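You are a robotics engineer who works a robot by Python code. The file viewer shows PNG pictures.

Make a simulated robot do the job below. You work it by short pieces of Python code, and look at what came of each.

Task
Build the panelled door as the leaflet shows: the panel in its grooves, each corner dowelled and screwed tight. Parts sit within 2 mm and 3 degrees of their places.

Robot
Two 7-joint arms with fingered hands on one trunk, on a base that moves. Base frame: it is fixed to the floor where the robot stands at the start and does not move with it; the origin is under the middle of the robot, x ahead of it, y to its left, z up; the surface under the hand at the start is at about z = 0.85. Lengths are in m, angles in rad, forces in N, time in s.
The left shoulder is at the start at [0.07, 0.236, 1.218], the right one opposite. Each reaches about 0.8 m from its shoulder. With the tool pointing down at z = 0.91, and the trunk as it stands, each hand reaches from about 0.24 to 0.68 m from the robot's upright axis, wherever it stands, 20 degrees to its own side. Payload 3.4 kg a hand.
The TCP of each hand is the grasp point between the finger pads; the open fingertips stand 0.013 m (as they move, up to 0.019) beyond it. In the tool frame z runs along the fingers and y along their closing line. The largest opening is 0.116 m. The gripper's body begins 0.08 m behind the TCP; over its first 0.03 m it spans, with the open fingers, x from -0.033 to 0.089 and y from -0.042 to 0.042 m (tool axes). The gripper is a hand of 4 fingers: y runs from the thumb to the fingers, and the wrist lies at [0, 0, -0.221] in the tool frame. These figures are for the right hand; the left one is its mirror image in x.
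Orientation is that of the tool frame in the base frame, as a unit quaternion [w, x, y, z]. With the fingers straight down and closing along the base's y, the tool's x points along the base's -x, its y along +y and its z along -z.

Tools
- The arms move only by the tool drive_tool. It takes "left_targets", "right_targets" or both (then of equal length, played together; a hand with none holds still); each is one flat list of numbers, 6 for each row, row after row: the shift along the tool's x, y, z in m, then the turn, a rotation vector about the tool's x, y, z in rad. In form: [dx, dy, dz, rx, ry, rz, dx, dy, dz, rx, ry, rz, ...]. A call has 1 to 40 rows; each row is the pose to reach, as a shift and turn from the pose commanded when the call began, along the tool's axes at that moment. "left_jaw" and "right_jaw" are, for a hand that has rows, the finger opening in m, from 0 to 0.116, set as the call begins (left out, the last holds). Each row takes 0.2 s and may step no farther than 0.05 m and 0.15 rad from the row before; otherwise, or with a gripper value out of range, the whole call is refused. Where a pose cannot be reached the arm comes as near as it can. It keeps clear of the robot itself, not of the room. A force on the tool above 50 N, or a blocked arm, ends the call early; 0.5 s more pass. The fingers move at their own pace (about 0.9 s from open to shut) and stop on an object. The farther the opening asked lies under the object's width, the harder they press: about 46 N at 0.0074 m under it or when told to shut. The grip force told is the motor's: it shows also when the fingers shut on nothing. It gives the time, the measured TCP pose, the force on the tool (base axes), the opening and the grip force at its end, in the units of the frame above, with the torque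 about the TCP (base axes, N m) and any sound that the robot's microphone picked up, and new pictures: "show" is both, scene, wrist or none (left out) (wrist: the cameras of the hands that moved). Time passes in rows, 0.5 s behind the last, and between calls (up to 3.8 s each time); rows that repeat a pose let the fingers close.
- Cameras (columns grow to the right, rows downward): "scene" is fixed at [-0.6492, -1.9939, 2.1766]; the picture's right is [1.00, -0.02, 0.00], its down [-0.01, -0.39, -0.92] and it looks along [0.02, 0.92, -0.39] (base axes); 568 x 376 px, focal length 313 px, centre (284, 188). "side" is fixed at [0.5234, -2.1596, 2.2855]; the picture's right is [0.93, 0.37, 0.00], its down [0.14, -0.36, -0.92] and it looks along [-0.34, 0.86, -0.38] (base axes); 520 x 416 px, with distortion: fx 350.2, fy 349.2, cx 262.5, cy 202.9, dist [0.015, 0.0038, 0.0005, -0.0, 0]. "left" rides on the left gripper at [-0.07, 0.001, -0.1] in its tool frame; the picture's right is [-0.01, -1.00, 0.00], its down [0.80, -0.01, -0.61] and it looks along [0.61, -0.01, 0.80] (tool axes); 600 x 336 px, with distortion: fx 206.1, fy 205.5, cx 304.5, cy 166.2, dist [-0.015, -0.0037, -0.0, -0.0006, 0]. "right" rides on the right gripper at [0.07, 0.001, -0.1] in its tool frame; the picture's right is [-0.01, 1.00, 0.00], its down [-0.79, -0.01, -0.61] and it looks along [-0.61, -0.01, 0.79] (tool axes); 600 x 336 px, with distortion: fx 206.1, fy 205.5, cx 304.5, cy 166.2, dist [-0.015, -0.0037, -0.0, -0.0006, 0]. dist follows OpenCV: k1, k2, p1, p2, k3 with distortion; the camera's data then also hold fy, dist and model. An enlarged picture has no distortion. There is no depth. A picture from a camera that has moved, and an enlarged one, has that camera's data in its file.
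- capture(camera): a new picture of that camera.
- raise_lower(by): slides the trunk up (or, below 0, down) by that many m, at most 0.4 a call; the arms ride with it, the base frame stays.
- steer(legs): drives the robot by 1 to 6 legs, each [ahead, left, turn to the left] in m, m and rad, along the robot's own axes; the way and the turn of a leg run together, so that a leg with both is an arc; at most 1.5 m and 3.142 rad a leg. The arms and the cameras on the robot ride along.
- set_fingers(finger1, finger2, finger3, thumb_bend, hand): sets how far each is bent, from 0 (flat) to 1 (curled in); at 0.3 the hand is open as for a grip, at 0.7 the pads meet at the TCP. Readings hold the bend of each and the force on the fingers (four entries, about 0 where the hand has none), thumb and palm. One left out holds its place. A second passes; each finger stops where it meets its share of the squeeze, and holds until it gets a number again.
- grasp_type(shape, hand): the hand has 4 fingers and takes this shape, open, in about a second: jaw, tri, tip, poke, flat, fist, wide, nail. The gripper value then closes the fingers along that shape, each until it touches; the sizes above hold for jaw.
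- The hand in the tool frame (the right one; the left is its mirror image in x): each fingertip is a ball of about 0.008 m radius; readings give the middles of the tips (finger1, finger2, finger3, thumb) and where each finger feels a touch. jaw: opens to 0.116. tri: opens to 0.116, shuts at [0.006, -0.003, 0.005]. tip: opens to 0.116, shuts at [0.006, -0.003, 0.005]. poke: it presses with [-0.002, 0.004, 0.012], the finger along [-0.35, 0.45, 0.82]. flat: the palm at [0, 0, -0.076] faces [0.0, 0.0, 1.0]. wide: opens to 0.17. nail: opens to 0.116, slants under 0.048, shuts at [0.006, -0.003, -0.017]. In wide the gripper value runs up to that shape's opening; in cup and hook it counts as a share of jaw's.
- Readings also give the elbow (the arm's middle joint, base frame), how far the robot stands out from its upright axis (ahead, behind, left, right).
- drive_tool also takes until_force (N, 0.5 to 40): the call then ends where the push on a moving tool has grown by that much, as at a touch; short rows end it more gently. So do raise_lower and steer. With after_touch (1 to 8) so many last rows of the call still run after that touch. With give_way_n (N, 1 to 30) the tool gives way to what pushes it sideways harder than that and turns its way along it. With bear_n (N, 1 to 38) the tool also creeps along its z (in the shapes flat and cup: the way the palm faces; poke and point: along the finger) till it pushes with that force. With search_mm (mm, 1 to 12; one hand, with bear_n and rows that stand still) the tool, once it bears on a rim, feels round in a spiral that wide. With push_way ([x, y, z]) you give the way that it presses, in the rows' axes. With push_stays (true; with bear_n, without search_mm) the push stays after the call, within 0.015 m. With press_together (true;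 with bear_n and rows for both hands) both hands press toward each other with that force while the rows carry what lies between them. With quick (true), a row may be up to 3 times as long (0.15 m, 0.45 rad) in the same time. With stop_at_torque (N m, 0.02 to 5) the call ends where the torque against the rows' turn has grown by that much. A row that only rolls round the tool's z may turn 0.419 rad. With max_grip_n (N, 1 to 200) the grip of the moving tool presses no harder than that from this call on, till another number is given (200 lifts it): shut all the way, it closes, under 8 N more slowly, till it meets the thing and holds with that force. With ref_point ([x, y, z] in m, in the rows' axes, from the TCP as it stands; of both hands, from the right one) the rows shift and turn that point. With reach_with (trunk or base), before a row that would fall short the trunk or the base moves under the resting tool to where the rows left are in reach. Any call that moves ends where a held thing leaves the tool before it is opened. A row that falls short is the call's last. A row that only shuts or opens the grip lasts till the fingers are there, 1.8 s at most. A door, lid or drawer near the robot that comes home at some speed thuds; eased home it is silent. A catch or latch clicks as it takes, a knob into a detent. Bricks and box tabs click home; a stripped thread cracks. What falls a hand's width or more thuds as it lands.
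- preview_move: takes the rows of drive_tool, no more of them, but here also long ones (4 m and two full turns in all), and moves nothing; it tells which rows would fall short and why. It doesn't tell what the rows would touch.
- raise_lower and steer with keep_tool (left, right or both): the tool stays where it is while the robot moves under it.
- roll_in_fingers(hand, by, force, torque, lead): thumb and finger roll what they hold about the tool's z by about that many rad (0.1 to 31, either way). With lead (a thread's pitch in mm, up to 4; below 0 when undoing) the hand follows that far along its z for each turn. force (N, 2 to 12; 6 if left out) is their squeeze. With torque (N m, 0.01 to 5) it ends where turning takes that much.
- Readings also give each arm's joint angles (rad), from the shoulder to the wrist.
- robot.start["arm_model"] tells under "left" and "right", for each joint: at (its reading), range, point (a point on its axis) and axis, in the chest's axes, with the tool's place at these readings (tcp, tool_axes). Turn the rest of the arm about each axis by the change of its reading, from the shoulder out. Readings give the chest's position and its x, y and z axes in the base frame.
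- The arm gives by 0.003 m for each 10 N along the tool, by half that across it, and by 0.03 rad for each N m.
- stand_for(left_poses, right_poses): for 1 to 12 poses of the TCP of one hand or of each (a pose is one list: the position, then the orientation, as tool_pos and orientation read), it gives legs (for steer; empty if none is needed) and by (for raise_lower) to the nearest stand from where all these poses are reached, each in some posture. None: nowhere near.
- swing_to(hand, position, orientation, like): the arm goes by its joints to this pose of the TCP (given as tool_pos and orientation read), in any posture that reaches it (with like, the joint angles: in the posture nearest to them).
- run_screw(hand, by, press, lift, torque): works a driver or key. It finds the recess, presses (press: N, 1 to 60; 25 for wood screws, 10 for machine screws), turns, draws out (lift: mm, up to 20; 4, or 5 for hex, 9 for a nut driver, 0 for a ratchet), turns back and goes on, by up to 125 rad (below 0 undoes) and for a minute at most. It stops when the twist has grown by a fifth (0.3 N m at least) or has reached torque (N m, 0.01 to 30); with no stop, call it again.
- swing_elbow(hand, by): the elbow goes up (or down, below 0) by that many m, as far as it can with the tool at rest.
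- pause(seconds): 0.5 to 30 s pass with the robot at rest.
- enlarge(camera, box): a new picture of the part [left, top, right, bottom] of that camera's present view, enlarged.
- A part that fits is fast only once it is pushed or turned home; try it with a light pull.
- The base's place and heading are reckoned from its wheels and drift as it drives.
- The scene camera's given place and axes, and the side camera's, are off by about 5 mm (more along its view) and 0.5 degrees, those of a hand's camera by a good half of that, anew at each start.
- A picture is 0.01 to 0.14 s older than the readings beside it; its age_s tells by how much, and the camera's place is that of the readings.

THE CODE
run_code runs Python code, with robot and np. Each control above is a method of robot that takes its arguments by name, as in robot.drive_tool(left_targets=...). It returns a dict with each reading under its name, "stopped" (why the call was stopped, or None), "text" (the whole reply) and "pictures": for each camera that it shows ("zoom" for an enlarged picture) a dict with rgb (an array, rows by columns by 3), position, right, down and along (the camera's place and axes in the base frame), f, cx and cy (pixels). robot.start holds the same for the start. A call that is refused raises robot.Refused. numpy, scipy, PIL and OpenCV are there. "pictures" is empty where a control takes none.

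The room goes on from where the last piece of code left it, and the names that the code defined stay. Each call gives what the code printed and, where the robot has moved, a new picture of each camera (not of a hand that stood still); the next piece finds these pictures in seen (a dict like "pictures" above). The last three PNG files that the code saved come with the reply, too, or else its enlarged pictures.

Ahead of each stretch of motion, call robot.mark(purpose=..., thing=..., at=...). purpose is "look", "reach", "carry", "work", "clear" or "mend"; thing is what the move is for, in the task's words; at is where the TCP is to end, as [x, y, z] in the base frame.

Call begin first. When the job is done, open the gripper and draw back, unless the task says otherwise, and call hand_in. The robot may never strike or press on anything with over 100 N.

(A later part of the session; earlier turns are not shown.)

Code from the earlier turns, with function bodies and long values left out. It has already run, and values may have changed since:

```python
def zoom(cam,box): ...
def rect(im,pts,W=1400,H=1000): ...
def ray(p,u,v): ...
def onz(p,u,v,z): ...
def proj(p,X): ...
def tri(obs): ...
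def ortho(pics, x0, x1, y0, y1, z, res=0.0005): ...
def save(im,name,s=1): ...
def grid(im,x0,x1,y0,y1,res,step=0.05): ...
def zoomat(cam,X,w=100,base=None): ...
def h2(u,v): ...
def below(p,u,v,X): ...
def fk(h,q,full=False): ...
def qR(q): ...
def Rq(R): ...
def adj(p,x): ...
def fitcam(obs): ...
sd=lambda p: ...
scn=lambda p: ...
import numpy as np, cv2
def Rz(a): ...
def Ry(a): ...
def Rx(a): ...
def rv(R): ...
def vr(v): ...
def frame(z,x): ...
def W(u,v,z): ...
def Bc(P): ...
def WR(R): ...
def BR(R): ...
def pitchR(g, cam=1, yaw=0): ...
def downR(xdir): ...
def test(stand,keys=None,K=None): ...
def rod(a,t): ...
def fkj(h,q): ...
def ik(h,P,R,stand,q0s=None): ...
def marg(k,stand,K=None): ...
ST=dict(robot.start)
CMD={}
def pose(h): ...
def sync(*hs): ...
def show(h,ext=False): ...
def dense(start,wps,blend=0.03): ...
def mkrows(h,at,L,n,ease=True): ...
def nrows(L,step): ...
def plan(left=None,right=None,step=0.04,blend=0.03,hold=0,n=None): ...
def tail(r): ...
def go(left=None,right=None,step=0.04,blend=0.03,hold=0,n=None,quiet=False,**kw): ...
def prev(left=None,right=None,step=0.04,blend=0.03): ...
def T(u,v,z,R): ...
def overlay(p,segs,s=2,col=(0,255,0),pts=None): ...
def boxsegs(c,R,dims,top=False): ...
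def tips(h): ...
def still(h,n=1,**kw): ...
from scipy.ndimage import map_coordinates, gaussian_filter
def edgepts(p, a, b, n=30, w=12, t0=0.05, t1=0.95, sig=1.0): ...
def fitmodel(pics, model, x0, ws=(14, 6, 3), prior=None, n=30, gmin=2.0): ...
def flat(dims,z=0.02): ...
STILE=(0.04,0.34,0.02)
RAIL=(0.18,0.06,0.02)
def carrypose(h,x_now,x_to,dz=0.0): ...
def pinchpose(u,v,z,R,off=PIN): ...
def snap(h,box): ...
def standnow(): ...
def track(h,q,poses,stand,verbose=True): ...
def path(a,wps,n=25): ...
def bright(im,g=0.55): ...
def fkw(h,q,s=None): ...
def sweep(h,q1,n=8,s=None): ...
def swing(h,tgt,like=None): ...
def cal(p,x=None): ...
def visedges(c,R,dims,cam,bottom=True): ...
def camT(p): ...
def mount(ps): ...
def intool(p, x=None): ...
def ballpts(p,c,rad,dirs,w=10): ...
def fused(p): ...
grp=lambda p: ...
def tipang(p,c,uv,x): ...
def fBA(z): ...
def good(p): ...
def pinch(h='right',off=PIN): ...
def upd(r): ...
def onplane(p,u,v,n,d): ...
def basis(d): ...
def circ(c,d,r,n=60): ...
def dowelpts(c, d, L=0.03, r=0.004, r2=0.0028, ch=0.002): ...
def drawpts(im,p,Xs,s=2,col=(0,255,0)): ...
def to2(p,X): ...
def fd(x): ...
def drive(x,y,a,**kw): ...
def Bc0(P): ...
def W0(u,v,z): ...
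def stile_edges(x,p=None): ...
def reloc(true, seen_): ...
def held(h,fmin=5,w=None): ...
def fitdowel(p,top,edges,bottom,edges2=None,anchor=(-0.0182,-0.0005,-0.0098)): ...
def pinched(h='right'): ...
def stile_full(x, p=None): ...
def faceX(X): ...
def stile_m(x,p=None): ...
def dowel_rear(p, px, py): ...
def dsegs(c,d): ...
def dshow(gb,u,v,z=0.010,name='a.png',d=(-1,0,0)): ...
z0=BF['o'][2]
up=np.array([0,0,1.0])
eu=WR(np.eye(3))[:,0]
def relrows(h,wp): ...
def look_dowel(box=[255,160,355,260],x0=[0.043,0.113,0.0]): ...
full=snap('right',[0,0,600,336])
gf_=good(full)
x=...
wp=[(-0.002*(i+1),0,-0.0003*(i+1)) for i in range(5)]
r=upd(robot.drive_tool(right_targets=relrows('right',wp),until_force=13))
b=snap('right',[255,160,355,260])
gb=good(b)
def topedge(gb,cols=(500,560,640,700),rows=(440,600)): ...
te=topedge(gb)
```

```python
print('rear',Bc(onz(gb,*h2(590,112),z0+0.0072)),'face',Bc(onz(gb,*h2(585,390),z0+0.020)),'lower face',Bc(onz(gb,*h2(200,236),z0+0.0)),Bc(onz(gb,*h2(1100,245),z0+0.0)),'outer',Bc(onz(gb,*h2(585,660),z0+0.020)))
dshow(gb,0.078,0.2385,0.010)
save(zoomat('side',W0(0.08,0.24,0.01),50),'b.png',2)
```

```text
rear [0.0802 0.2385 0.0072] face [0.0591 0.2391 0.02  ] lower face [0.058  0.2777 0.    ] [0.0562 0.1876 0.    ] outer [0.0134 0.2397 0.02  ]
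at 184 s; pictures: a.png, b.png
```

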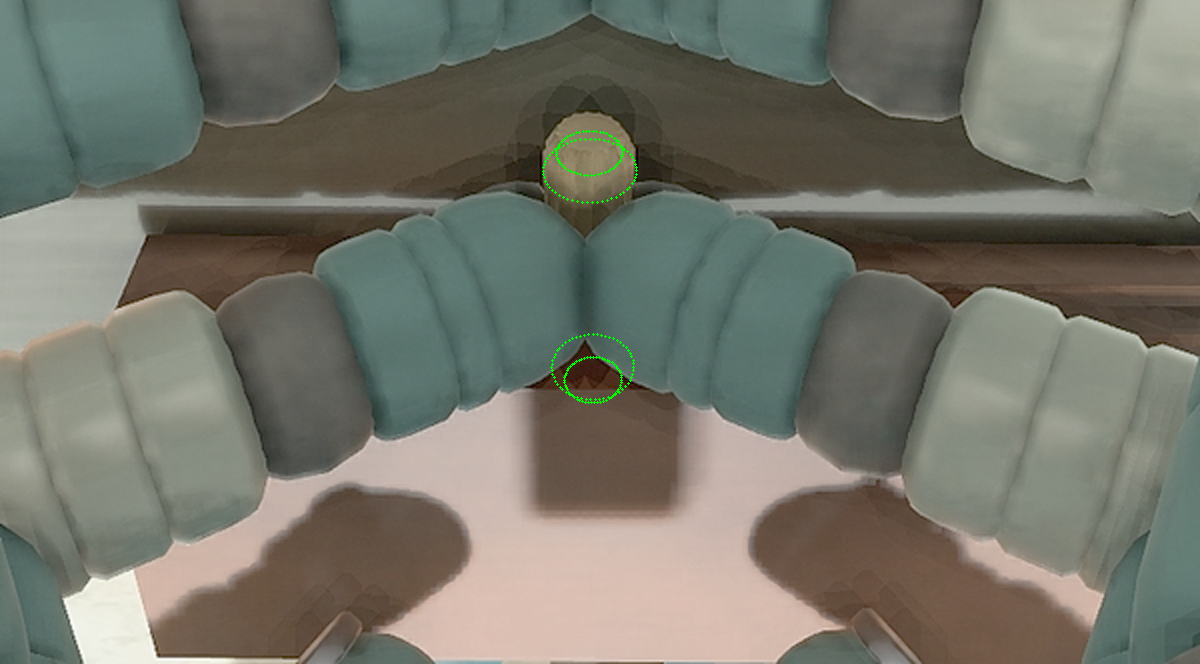

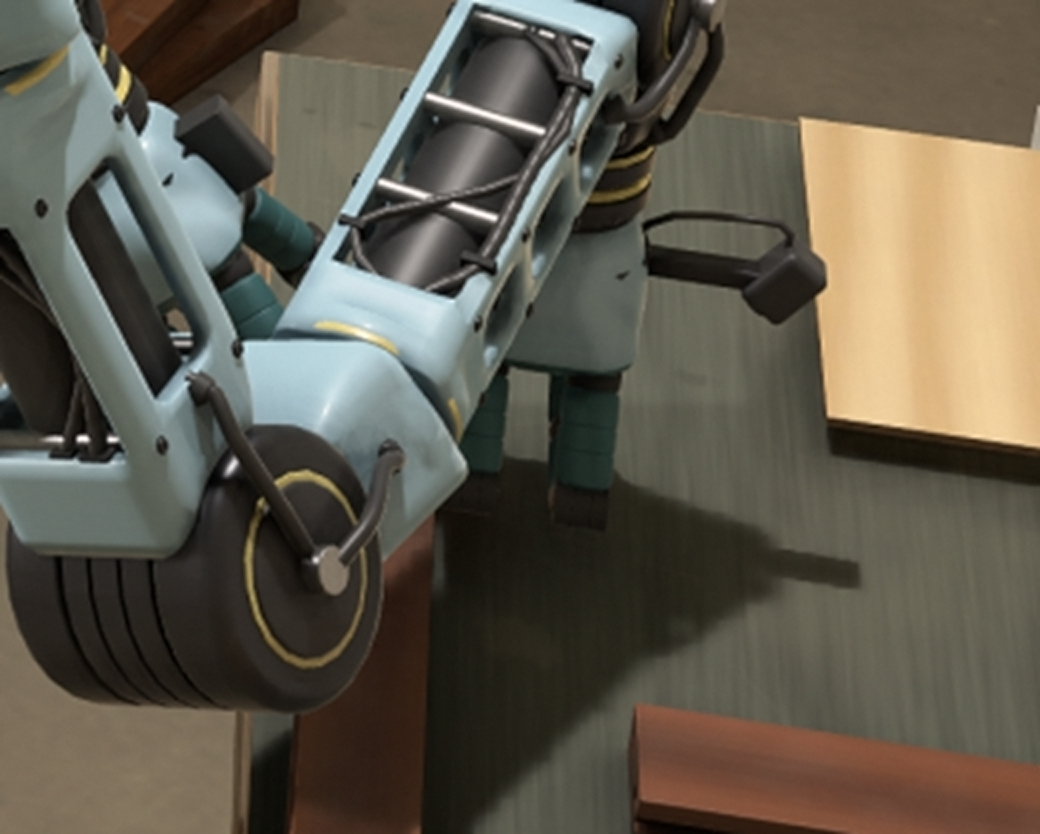

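```python
robot.mark(purpose='reach',thing='rear end of the first dowel',at=list(W(0.115,0.2388,-0.006)))
wp=[(0.001,0,0),(0.006,0,0),(0.018,0,-0.0005),(0.032,0,-0.001)]
r=upd(robot.drive_tool(right_targets=relrows('right',wp),right_jaw=0.02)); sync('right'); show('right',1); show('left',1); print(tail(r))
b=snap('right',[255,160,355,260]); gb=good(b)
full=snap('right',[0,0,600,336]); gf_=good(full)
x=fitmodel([gf_],stile_m,[0.041,0.114,-0.015],ws=(10,5,2))
dshow(gb,x[0]+0.02-x[2]*0.125+0.020,x[1]+0.125,0.010)
save(overlay(gf_,boxsegs(W(x[0],x[1],0.01),WR(Rz(x[2])),STILE),2),'b.png')
```

```text
right B [ 0.1156  0.2388 -0.0101] z [ 0.002 -0.    -1.   ] x [ 1.    -0.001  0.002] F [1.2 0.3 0.3] T [ 0.01 -0.   -0.03] w 0.0204 gf 0.1 q [ 0.45  0.2  -0.76  1.77  0.48 -1.94  2.71]
   tips [[0.0189, 0.018, -0.0175], [-0.0189, 0.0195, -0.0164], [-0.0188, -0.0178, -0.0174], [0.0189, -0.0174, -0.0171]] bend [0.68, 0.68, 0.68, 0.48] ff [0.0, 0.0, 0.1, 0.0, 0.0, 0.1]
left B [0.0239 0.2373 0.0255] z [ 0.705  0.002 -0.709] x [0.709 0.002 0.705] F [0.4 0.5 0. ] T [ 0.05 -0.01 -0.01] w 0.0307 gf 0.0 q [ 1.02  0.28 -1.92  2.23  0.08 -1.69  0.16]
   tips [[-0.0192, 0.0233, 0.0047], [0.0185, 0.0227, 0.0048], [0.0194, -0.0222, 0.0054], [-0.0191, -0.0229, 0.0045]] bend [0.6, 0.6, 0.6, 0.59] ff [0.0, 0.0, 0.0, 0.0, 0.1, 0.1]
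right joints allow a turn about the tool's z of: [0.524, -6.109]
fit [ 0.0452  0.112  -0.0137] n 85 inl 83 med 0.12
at 186 s; pictures: scene, right, left, side, a.png, b.png
```

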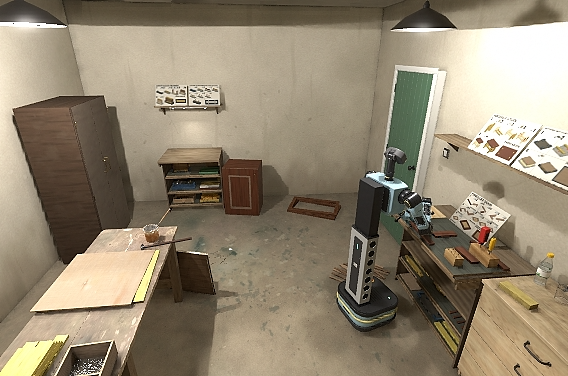

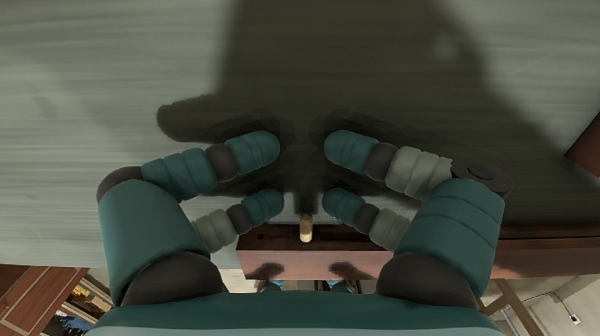

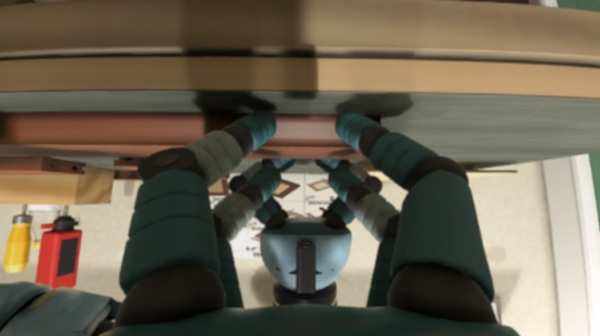

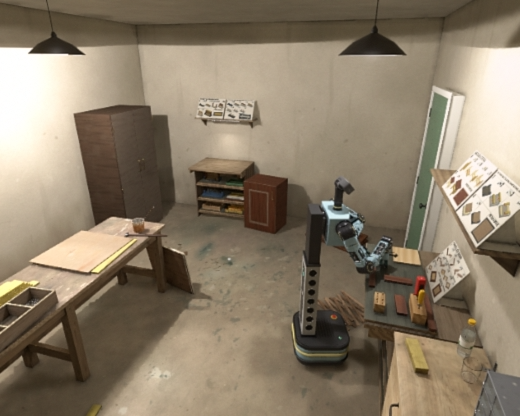

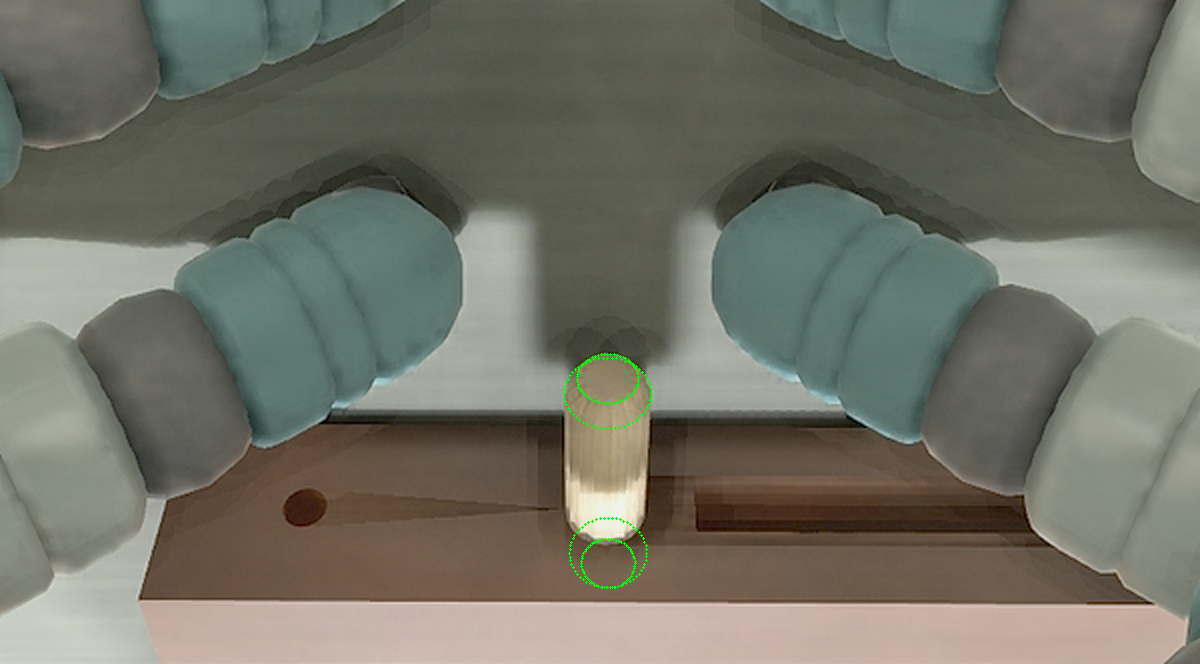

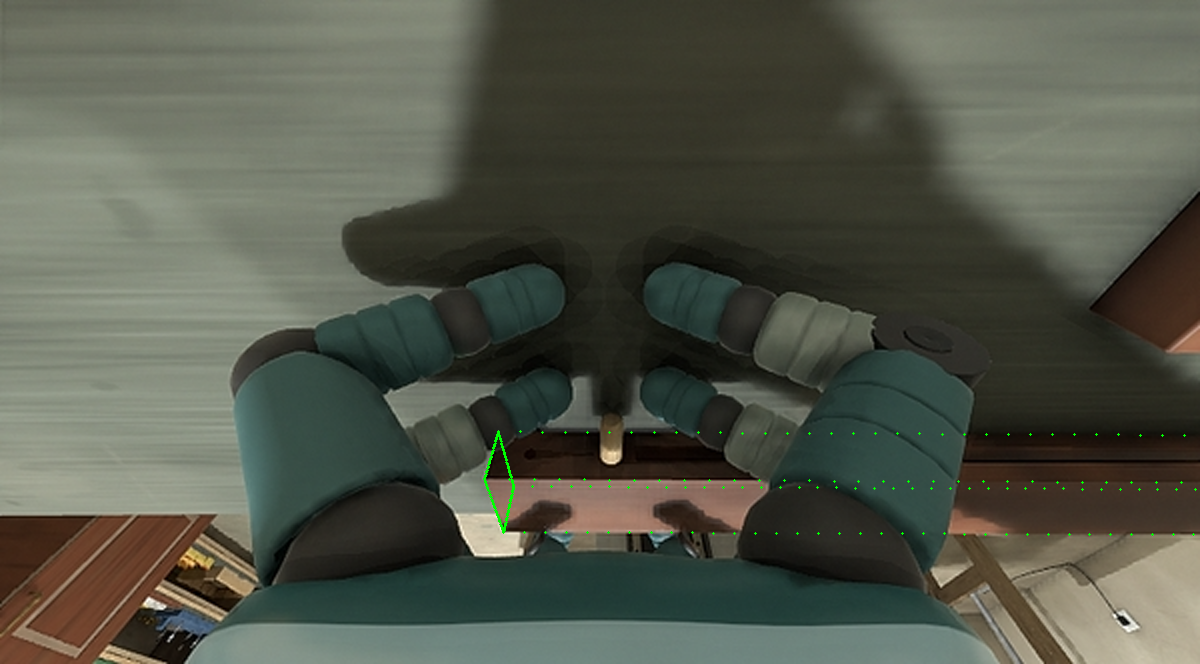

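```python
robot.mark(purpose='work',thing='press the first dowel home',at=list(W(0.095,0.237,-0.0078)))
wp=[(0.001,-0.001,0.0015),(0.001,-0.0017,0.002)]+[(-0.002-0.003*i,-0.0017,0.002) for i in range(10)]
r=upd(robot.drive_tool(right_targets=relrows('right',wp),right_jaw=0.0,max_grip_n=200,until_force=28)); sync('right'); show('right',1); show('left',1); print(tail(r)); print(ST.get('right_touch'))
b=snap('right',[255,160,355,260]); gb=good(b); save(bright(gb),'a.png',2)
save(zoomat('side',W0(0.08,0.24,0.01),50),'b.png',2)
```

```text
right B [ 0.0935  0.2364 -0.0053] z [ 0.  0. -1.] x [ 1.    -0.007  0.   ] F [26.5  0.5  1.7] T [ 0.    0.34 -0.01] w 0.0002 gf 46.0 q [ 0.4   0.21 -0.77  1.86  0.46 -1.98  2.76]
   tips [[0.018, 0.0041, -0.0185], [-0.0193, 0.005, -0.0192], [-0.0186, -0.0047, -0.02], [0.0188, -0.0039, -0.0207]] bend [0.77, 0.77, 0.78, 0.56] ff [0.0, 0.0, 0.1, 0.1, 0.0, 0.0]
left B [0.0142 0.2364 0.0262] z [ 0.688 -0.002 -0.726] x [ 0.726 -0.002  0.688] F [-25.8  -0.9  -0.1] T [0.04 0.51 0.07] w 0.0291 gf 0.1 q [ 1.01  0.28 -1.92  2.25  0.09 -1.7   0.16]
   tips [[-0.0192, 0.0233, 0.0047], [0.0185, 0.0227, 0.0048], [0.0197, -0.0232, 0.0057], [-0.0188, -0.0226, 0.0049]] bend [0.6, 0.6, 0.6, 0.6] ff [11.7, 0.1, 0.1, 0.0, 14.8, 0.0]
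right joints allow a turn about the tool's z of: [0.349, -6.283]
None
at 189 s; pictures: scene, right, left, side, a.png, b.png
```

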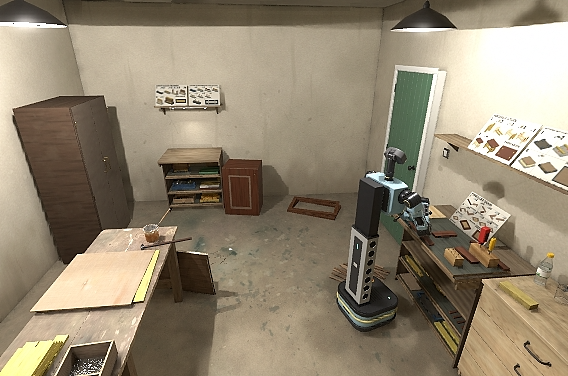

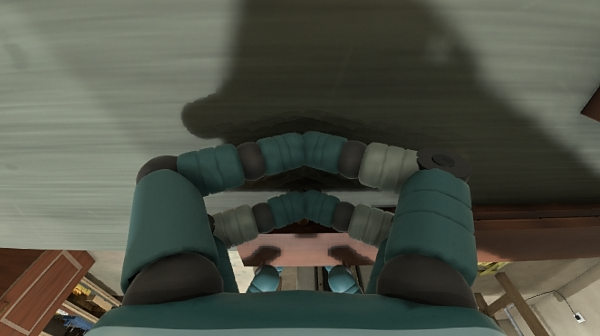

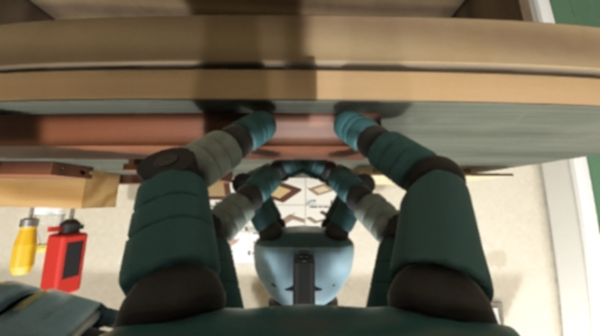

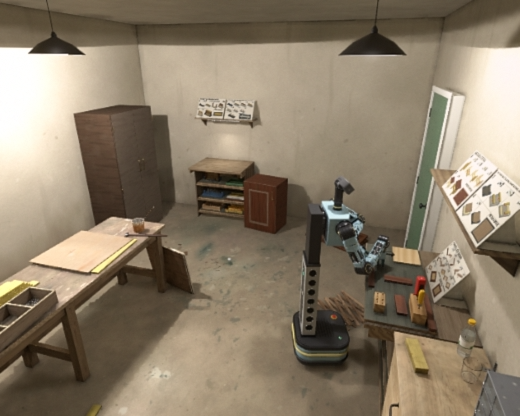

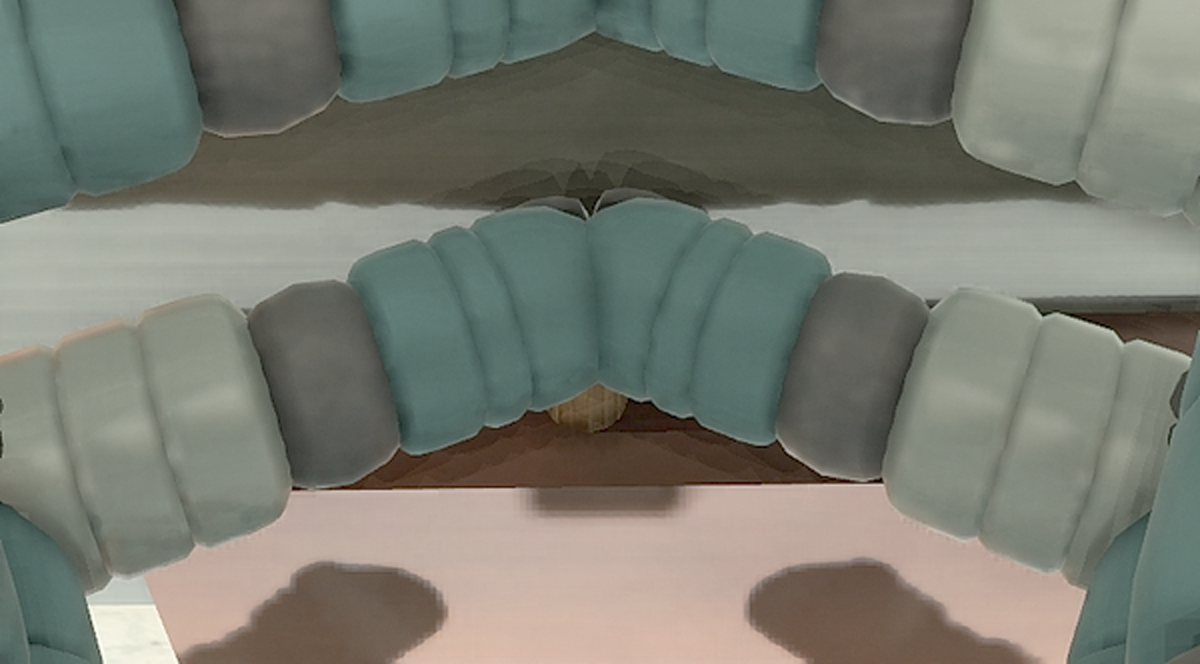

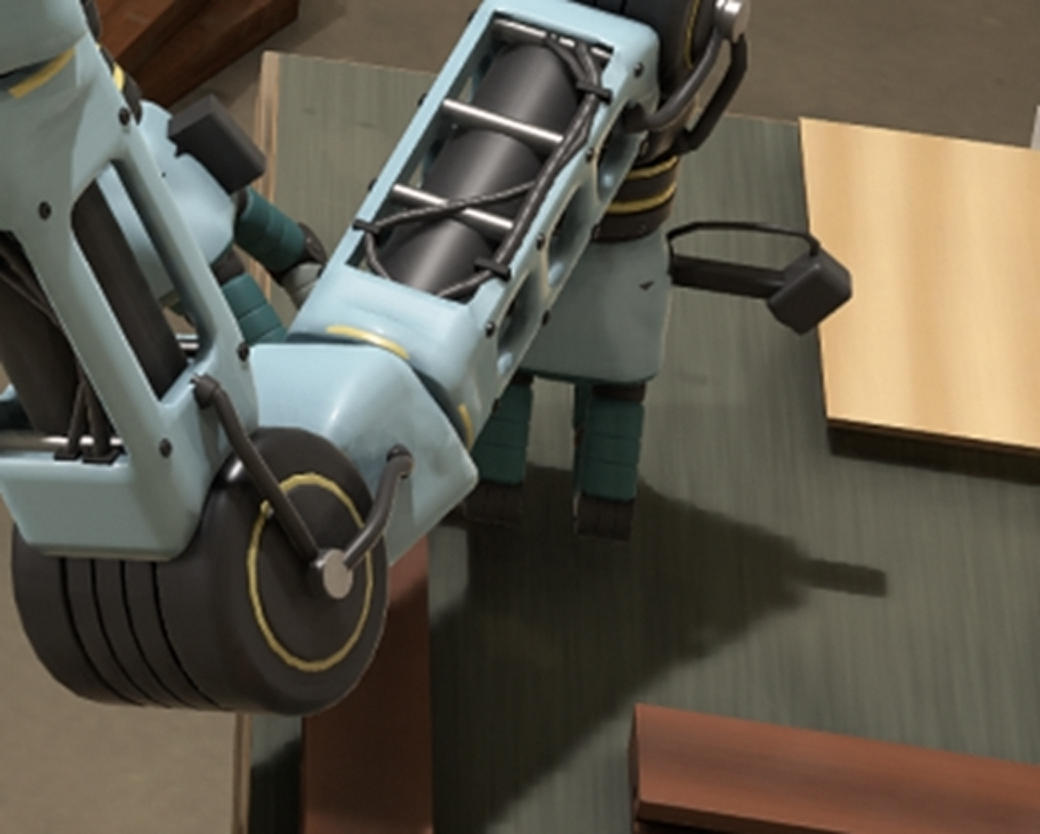

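```python
print('face',Bc(onz(gb,*h2(585,487),z0+0.020)))
robot.mark(purpose='clear',thing='first dowel',at=list(W(0.135,0.235,0.015)))
wp=[(0.006,0,0),(0.016,0,0),(0.028,0,0.004),(0.040,-0.002,0.018)]
r=upd(robot.drive_tool(right_targets=relrows('right',wp))); sync('right'); show('right',1); show('left',1); print(tail(r))
b=snap('right',[255,160,355,260]); gb=good(b)
full=snap('right',[0,0,600,336]); gf_=good(full)
x=fitmodel([gf_],stile_m,[0.045,0.112,-0.005],ws=(10,5,2))
dshow(gb,x[0]+0.02-x[2]*0.125+0.020,x[1]+0.125,0.010)
save(overlay(gf_,boxsegs(W(x[0],x[1],0.01),WR(Rz(x[2])),STILE),2),'b.png')
```

```text
face [0.0549 0.2366 0.02  ]
right B [0.1259 0.2357 0.0114] z [ 0.002 -0.    -1.   ] x [ 1.    -0.001  0.002] F [-0.1 -0.9 -0.1] T [-0.   -0.01 -0.03] w 0.0002 gf 45.9 q [ 0.49  0.2  -0.73  1.78  0.51 -1.99  2.71]
   tips [[0.018, 0.0041, -0.0185], [-0.0193, 0.005, -0.0192], [-0.0186, -0.0047, -0.02], [0.0188, -0.0039, -0.0207]] bend [0.77, 0.77, 0.78, 0.56] ff [0.0, 0.0, 0.0, 0.0, 0.0, 0.0]
left B [0.0252 0.2372 0.0265] z [ 0.707  0.003 -0.708] x [0.708 0.003 0.707] F [-0.4 -0.7 -0.6] T [-0.01  0.01 -0.01] w 0.0284 gf 0.1 q [ 1.02  0.28 -1.92  2.23  0.07 -1.69  0.16]
   tips [[-0.0192, 0.0233, 0.0047], [0.0185, 0.0227, 0.0048], [0.0197, -0.0232, 0.0057], [-0.0179, -0.023, 0.0042]] bend [0.6, 0.6, 0.6, 0.6] ff [0.1, 0.0, 0.0, 0.0, 0.0, 0.0]
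right joints allow a turn about the tool's z of: [0.349, -6.109]
fit [0.0511 0.1145 0.0379] n 72 inl 67 med 0.24
at 190 s; pictures: scene, right, left, side, a.png, b.png
```

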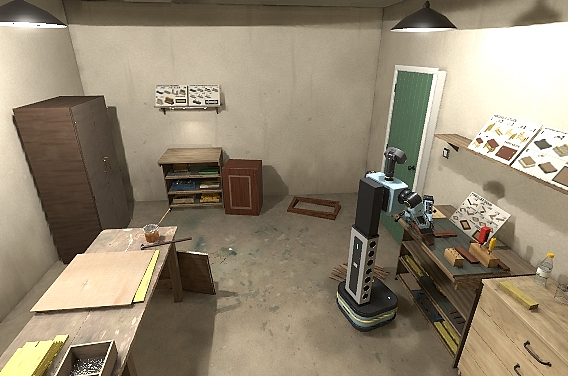

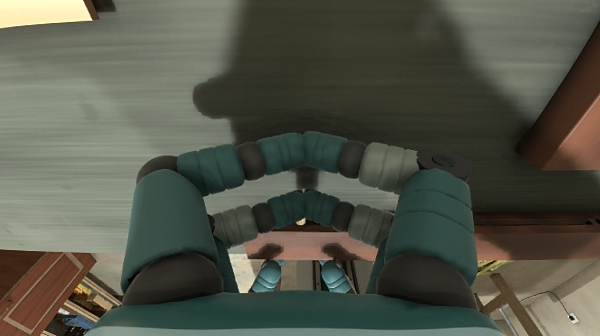

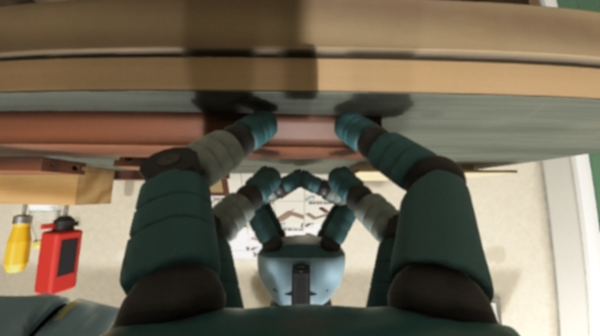

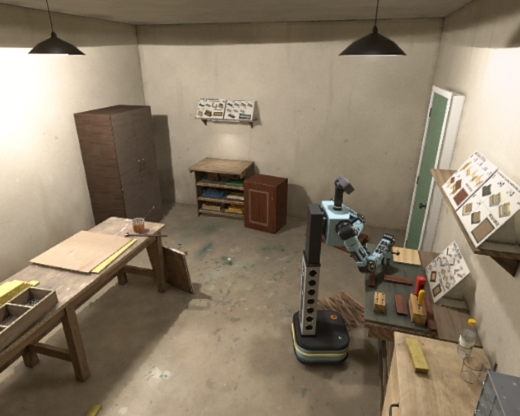

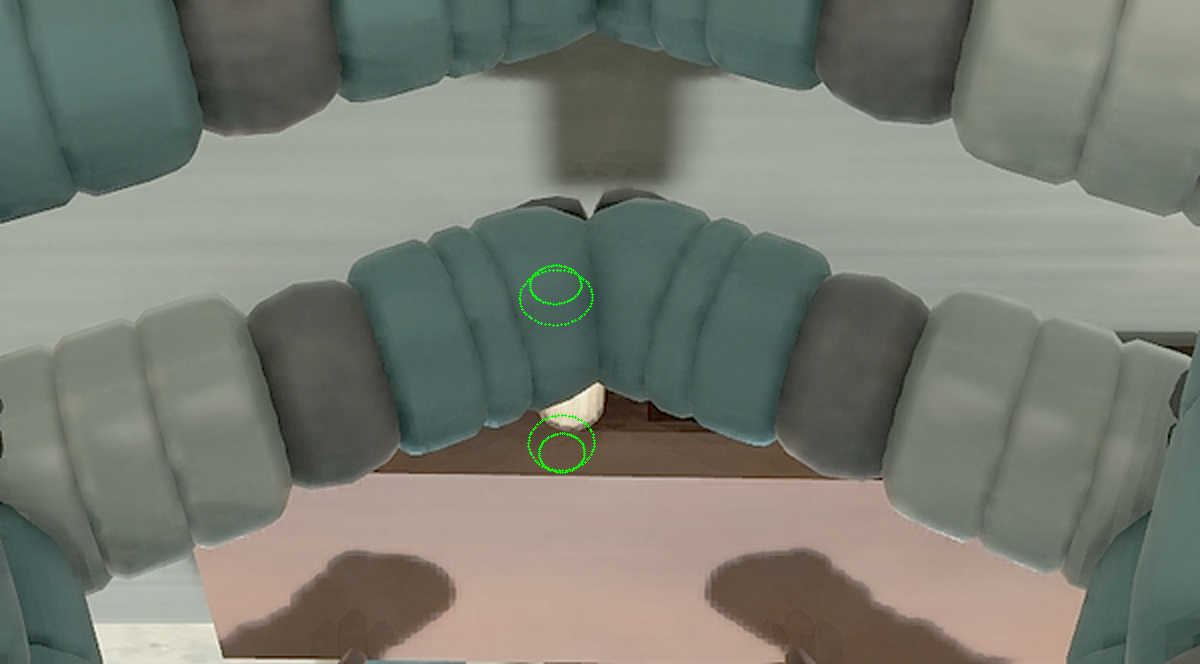

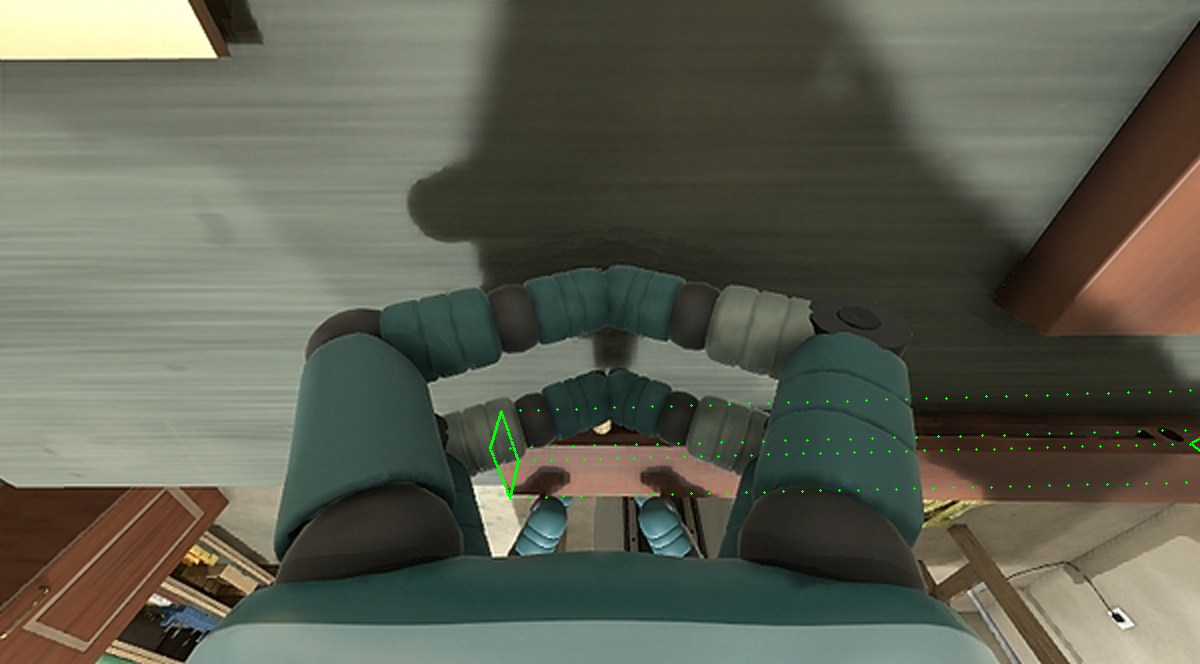

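```python
robot.mark(purpose='reach',thing='first rail',at=list(W(0.211,0.069,0.0155)))
r=go(right=[T(0.14,0.225,0.035,downR(0)),T(0.165,0.18,0.055,downR(0))],step=0.03,right_jaw=0.05)
r=upd(robot.grasp_type(shape='jaw',hand='right')); show('right',1)
full=snap('right',[0,0,600,336]); gf_=good(full)
def stile_m2(x,p=None):
    return [s for s in boxsegs(W(x[0],x[1],0.01),WR(Rz(x[2])),STILE,top=True)]
xs=fitmodel([gf_],stile_m2,[0.044,0.112,-0.018],ws=(8,4,2))
xr=fitmodel([gf_],flat(RAIL),[0.211,0.069,0.0] ,ws=(10,5,2)); print(RAIL,STILE)
save(overlay(gf_,boxsegs(W(xs[0],xs[1],0.01),WR(Rz(xs[2])),STILE)+flat(RAIL)(xr),2),'b.png')
pd_=W(0.075,0.237,0.01); uv=proj(gf_,pd_); print(uv)
b=snap('right',[uv[0]-50,uv[1]-30,uv[0]+50,uv[1]+30]); gb=good(b)
dshow(gb,xs[0]+0.02-xs[2]*0.125+0.020,xs[1]+0.125,0.010)
```

```text
right B [0.167  0.179  0.0573] z [ 0.004  0.002 -1.   ] x [ 1.    -0.001  0.004] F [ 0.4 -0.3 -0.6] T [0.   0.01 0.02] w 0.0499 gf 0.0 q [ 0.63  0.43 -0.7   1.85  0.78 -2.01  2.72]
   err mm [ 2.  -1.   2.3] rot [ 0.002 -0.004 -0.001]
stopped: None | right joints allow a turn about the tool's z of: [0.175, -5.934]
right B [0.1668 0.1791 0.0571] z [ 0.002 -0.    -1.   ] x [ 1.    -0.001  0.002] F [ 0.8 -0.2  0. ] T [0.   0.02 0.01] w 0.1154 gf 0.0 q [ 0.63  0.43 -0.7   1.85  0.78 -2.01  2.72]
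   tips [[0.0192, 0.0663, 0.0058], [-0.0194, 0.066, 0.0045], [-0.0193, -0.065, 0.0044], [0.0187, -0.0649, 0.0051]] bend [0.3, 0.3, 0.3, 0.31] ff [0.0, 0.0, 0.1, 0.0, 0.1, 0.1]
fit [ 0.0431  0.1133 -0.0325] n 62 inl 58 med 0.09
fit [ 0.2157  0.0681 -0.0025] n 50 inl 44 med 0.32
(0.18, 0.06, 0.02) (0.04, 0.34, 0.02)
[255.011  198.7372]
at 192 s; pictures: scene, right, side, b.png, a.png
```

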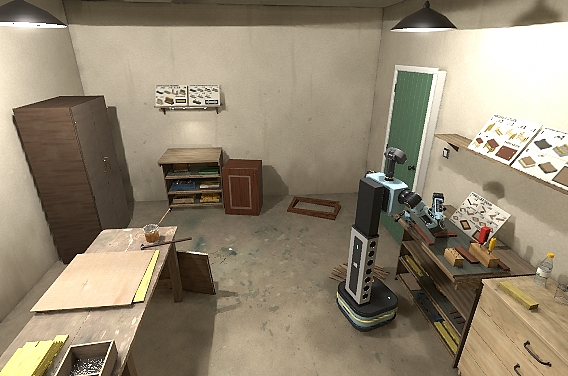

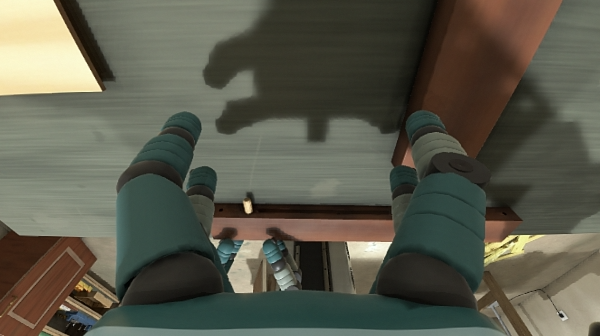

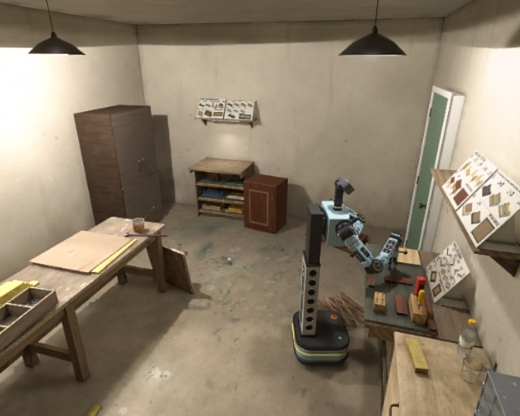

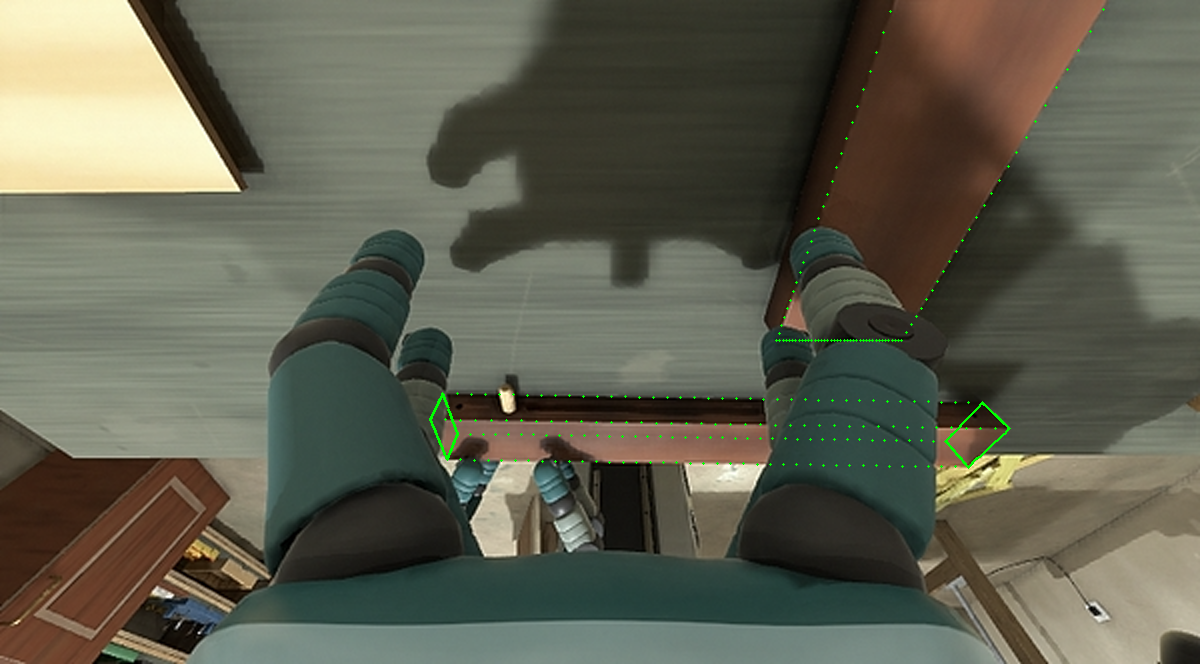

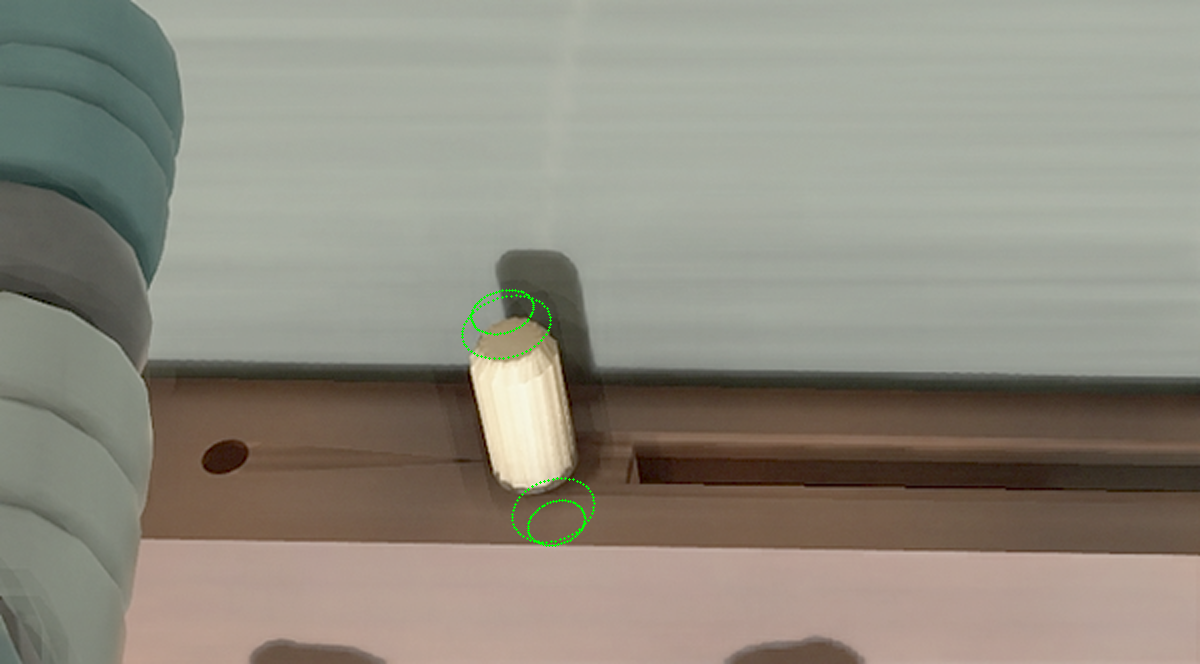

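```python
b=snap('right',[uv[0]-25,uv[1]-16,uv[0]+25,uv[1]+14]); gb=good(b); save(bright(gb,0.8),'a.png',2)
g=snap('right',[uv[0]-50,uv[1]-30,uv[0]+50,uv[1]+30]); g=good(g)
rear=Bc(onz(g,*h2(512,339),z0+0.010)); top=Bc(onz(g,*h2(540,545),z0+0.020)); bot=Bc(onz(g,*h2(540,384),z0+0.0)); ht=Bc(onz(g,*h2(535,492),z0+0.014)); sh=Bc(onz(g,*h2(225,456),z0+0.010))
print(rear,top,bot,ht,sh)
```

```text
[0.0836 0.2381 0.01  ] [0.0663 0.2363 0.02  ] [0.0665 0.2405 0.    ] [0.0667 0.238  0.014 ] [0.0675 0.269  0.01  ]
at 192 s; pictures: a.png
```

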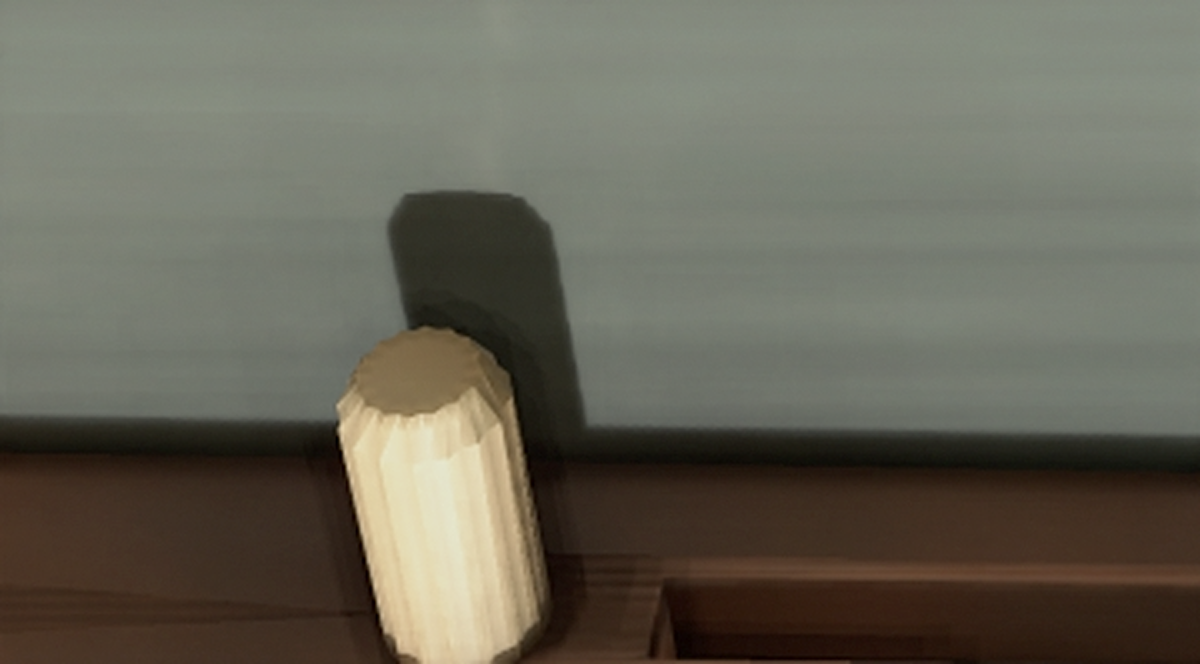

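```python
robot.mark(purpose='work',thing='press the first dowel home',at=list(W(0.088,0.238,-0.0075)))
r=upd(robot.grasp_type(shape='nail',hand='right'))
r=go(right=[T(0.135,0.228,0.03,downR(0)),T(0.118,0.238,0.006,downR(0)),T(0.116,0.238,-0.006,downR(0))],step=0.018,blend=0.015,right_jaw=0.0,max_grip_n=200)
sync('right'); B=Bc(pose('right')[0])
dv=0.2376-B[1]; dz=-0.0078-B[2]; print(dv,dz)
wp=[(-0.002,dv,dz)]+[(-0.005-0.003*i,dv,dz-0.00015*i) for i in range(12)]
r=upd(robot.drive_tool(right_targets=relrows('right',wp),until_force=37)); sync('right'); show('right',1); show('left',1); print(tail(r))
b=snap('right',[255,160,355,260]); gb=good(b); save(bright(gb),'a.png',2)
```

```text
right B [0.1215 0.2363 0.0056] z [ 0.012 -0.049 -0.999] x [1.    0.017 0.011] F [11.8  0.6 32.5] T [-1.92 -0.1   0.74] w 0.0625 gf 0.0 q [ 0.59  0.27 -0.88  1.76  0.62 -1.95  2.81]
   err mm [ 5.5 -1.7 11.6] rot [-0.049 -0.012  0.017]
stopped: None | right joints allow a turn about the tool's z of: [0.524, -6.109]
0.0012821657748012805 -0.013399999999999938
right B [0.0929 0.2339 0.0011] z [ 0.049 -0.112 -0.992] x [0.999 0.02  0.047] F [-3.1 -1.4 11.2] T [ 0.01 -0.24 -0.01] w 0.0 gf 45.9 q [ 0.56  0.26 -0.96  1.82  0.56 -2.01  2.89]
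   tips [[0.0198, 0.0034, -0.0065], [-0.0191, 0.0091, -0.0205], [-0.019, -0.003, -0.0188], [0.0198, 0.0074, -0.0277]] bend [0.75, 0.74, 0.78, 0.65] ff [13.2, 39.5, 41.7, 0.0, 0.0, 0.0]
left B [0.0228 0.2366 0.0268] z [ 0.702 -0.002 -0.712] x [ 0.712 -0.003  0.702] F [-1.1  0.8  1. ] T [0.02 0.01 0.  ] w 0.0296 gf 0.0 q [ 1.02  0.28 -1.92  2.23  0.08 -1.69  0.16]
   tips [[-0.019, 0.0232, 0.0042], [0.0185, 0.0227, 0.0048], [0.0197, -0.0232, 0.0057], [-0.0179, -0.023, 0.0042]] bend [0.6, 0.6, 0.6, 0.6] ff [0.4, 0.0, 0.1, 0.0, 1.6, 0.0]
right joints allow a turn about the tool's z of: [0.175, -6.283] | stops so far: 1, the hardest at 51 N | stopped in row 12 (right hand): the force on the tool passed its limit at 51 N (the readings are from after the stop); the commanded pose is now the measured one
at 199 s; hardest force stop 51 N; pictures: scene, right, side, a.png
```

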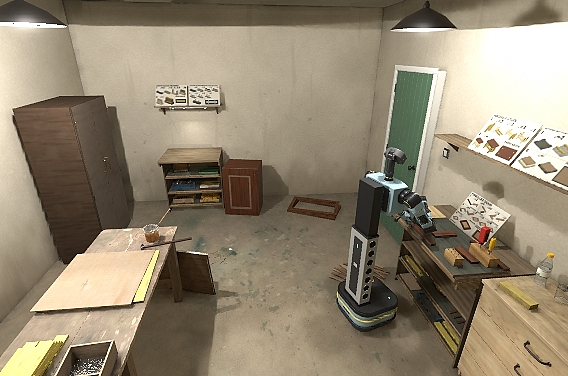

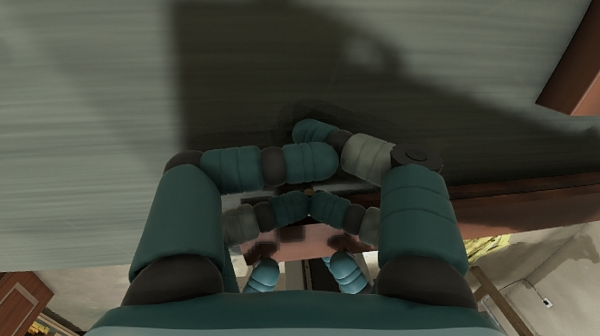

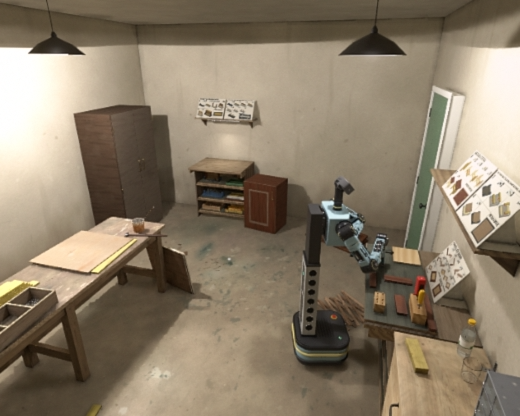

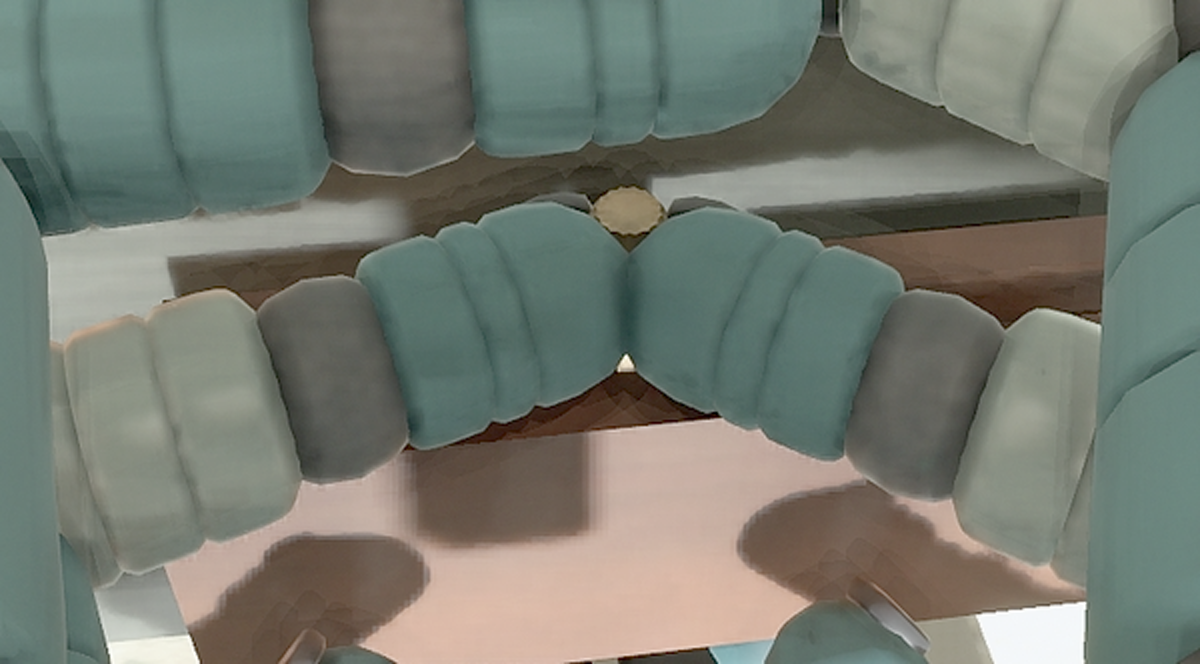

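```python
robot.mark(purpose='mend',thing='first dowel',at=list(W(0.119,0.238,0.002)))
sync('right'); P,R=CMD['right']
r=go(right=[(P+0.002*up,R),(P+0.012*eu+0.005*up,R),T(0.120,0.238,0.003,downR(0))],step=0.01,blend=0.005,right_jaw=0.02)
show('right',1); show('left',1)
b=snap('right',[255,160,355,260]); gb=good(b)
full=snap('right',[0,0,600,336]); gf_=good(full)
x=fitmodel([gf_],stile_m,[0.044,0.113,-0.025],ws=(12,6,3,2))
dshow(gb,x[0]+0.02-x[2]*0.125+0.017,x[1]+0.125,0.010)
save(overlay(gf_,boxsegs(W(x[0],x[1],0.01),WR(Rz(x[2])),STILE),2),'b.png')
```

```text
right B [ 0.1198  0.2364 -0.0005] z [-0.007  0.014 -1.   ] x [ 1.    -0.003 -0.007] F [0.1 0.7 0.2] T [-0.02 -0.03  0.  ] w 0.0203 gf 0.1 q [ 0.55  0.29 -0.84  1.78  0.64 -1.9   2.81]
   err mm [-0.2 -1.6 -3.5] rot [ 0.014  0.007 -0.003]
stopped: None | right joints allow a turn about the tool's z of: [0.349, -6.109] | stops so far: 1, the hardest at 51 N
right B [ 0.1198  0.2364 -0.0005] z [-0.007  0.014 -1.   ] x [ 1.    -0.003 -0.007] F [0.1 0.7 0.2] T [-0.02 -0.03  0.  ] w 0.0203 gf 0.1 q [ 0.55  0.29 -0.84  1.78  0.64 -1.9   2.81]
   tips [[0.0189, 0.0178, -0.0182], [-0.0189, 0.0176, -0.0181], [-0.0194, -0.0176, -0.0178], [0.0186, -0.0178, -0.0175]] bend [0.68, 0.68, 0.69, 0.48] ff [0.1, 0.1, 0.1, 0.1, 0.0, 0.1]
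left B [0.024  0.2357 0.0269] z [ 0.702 -0.002 -0.712] x [ 0.712 -0.003  0.702] F [-1.   0.2 -0.1] T [-0.   -0.03  0.01] w 0.0292 gf 0.0 q [ 1.02  0.28 -1.92  2.23  0.08 -1.69  0.16]
   tips [[-0.019, 0.0232, 0.0042], [0.0185, 0.0227, 0.0048], [0.0197, -0.0232, 0.0057], [-0.0179, -0.023, 0.0042]] bend [0.6, 0.6, 0.6, 0.6] ff [0.0, 0.0, 0.0, 0.1, 0.1, 0.1]
fit [0.0459 0.1062 0.0085] n 82 inl 79 med 0.12
at 201 s; pictures: scene, right, side, a.png, b.png
```

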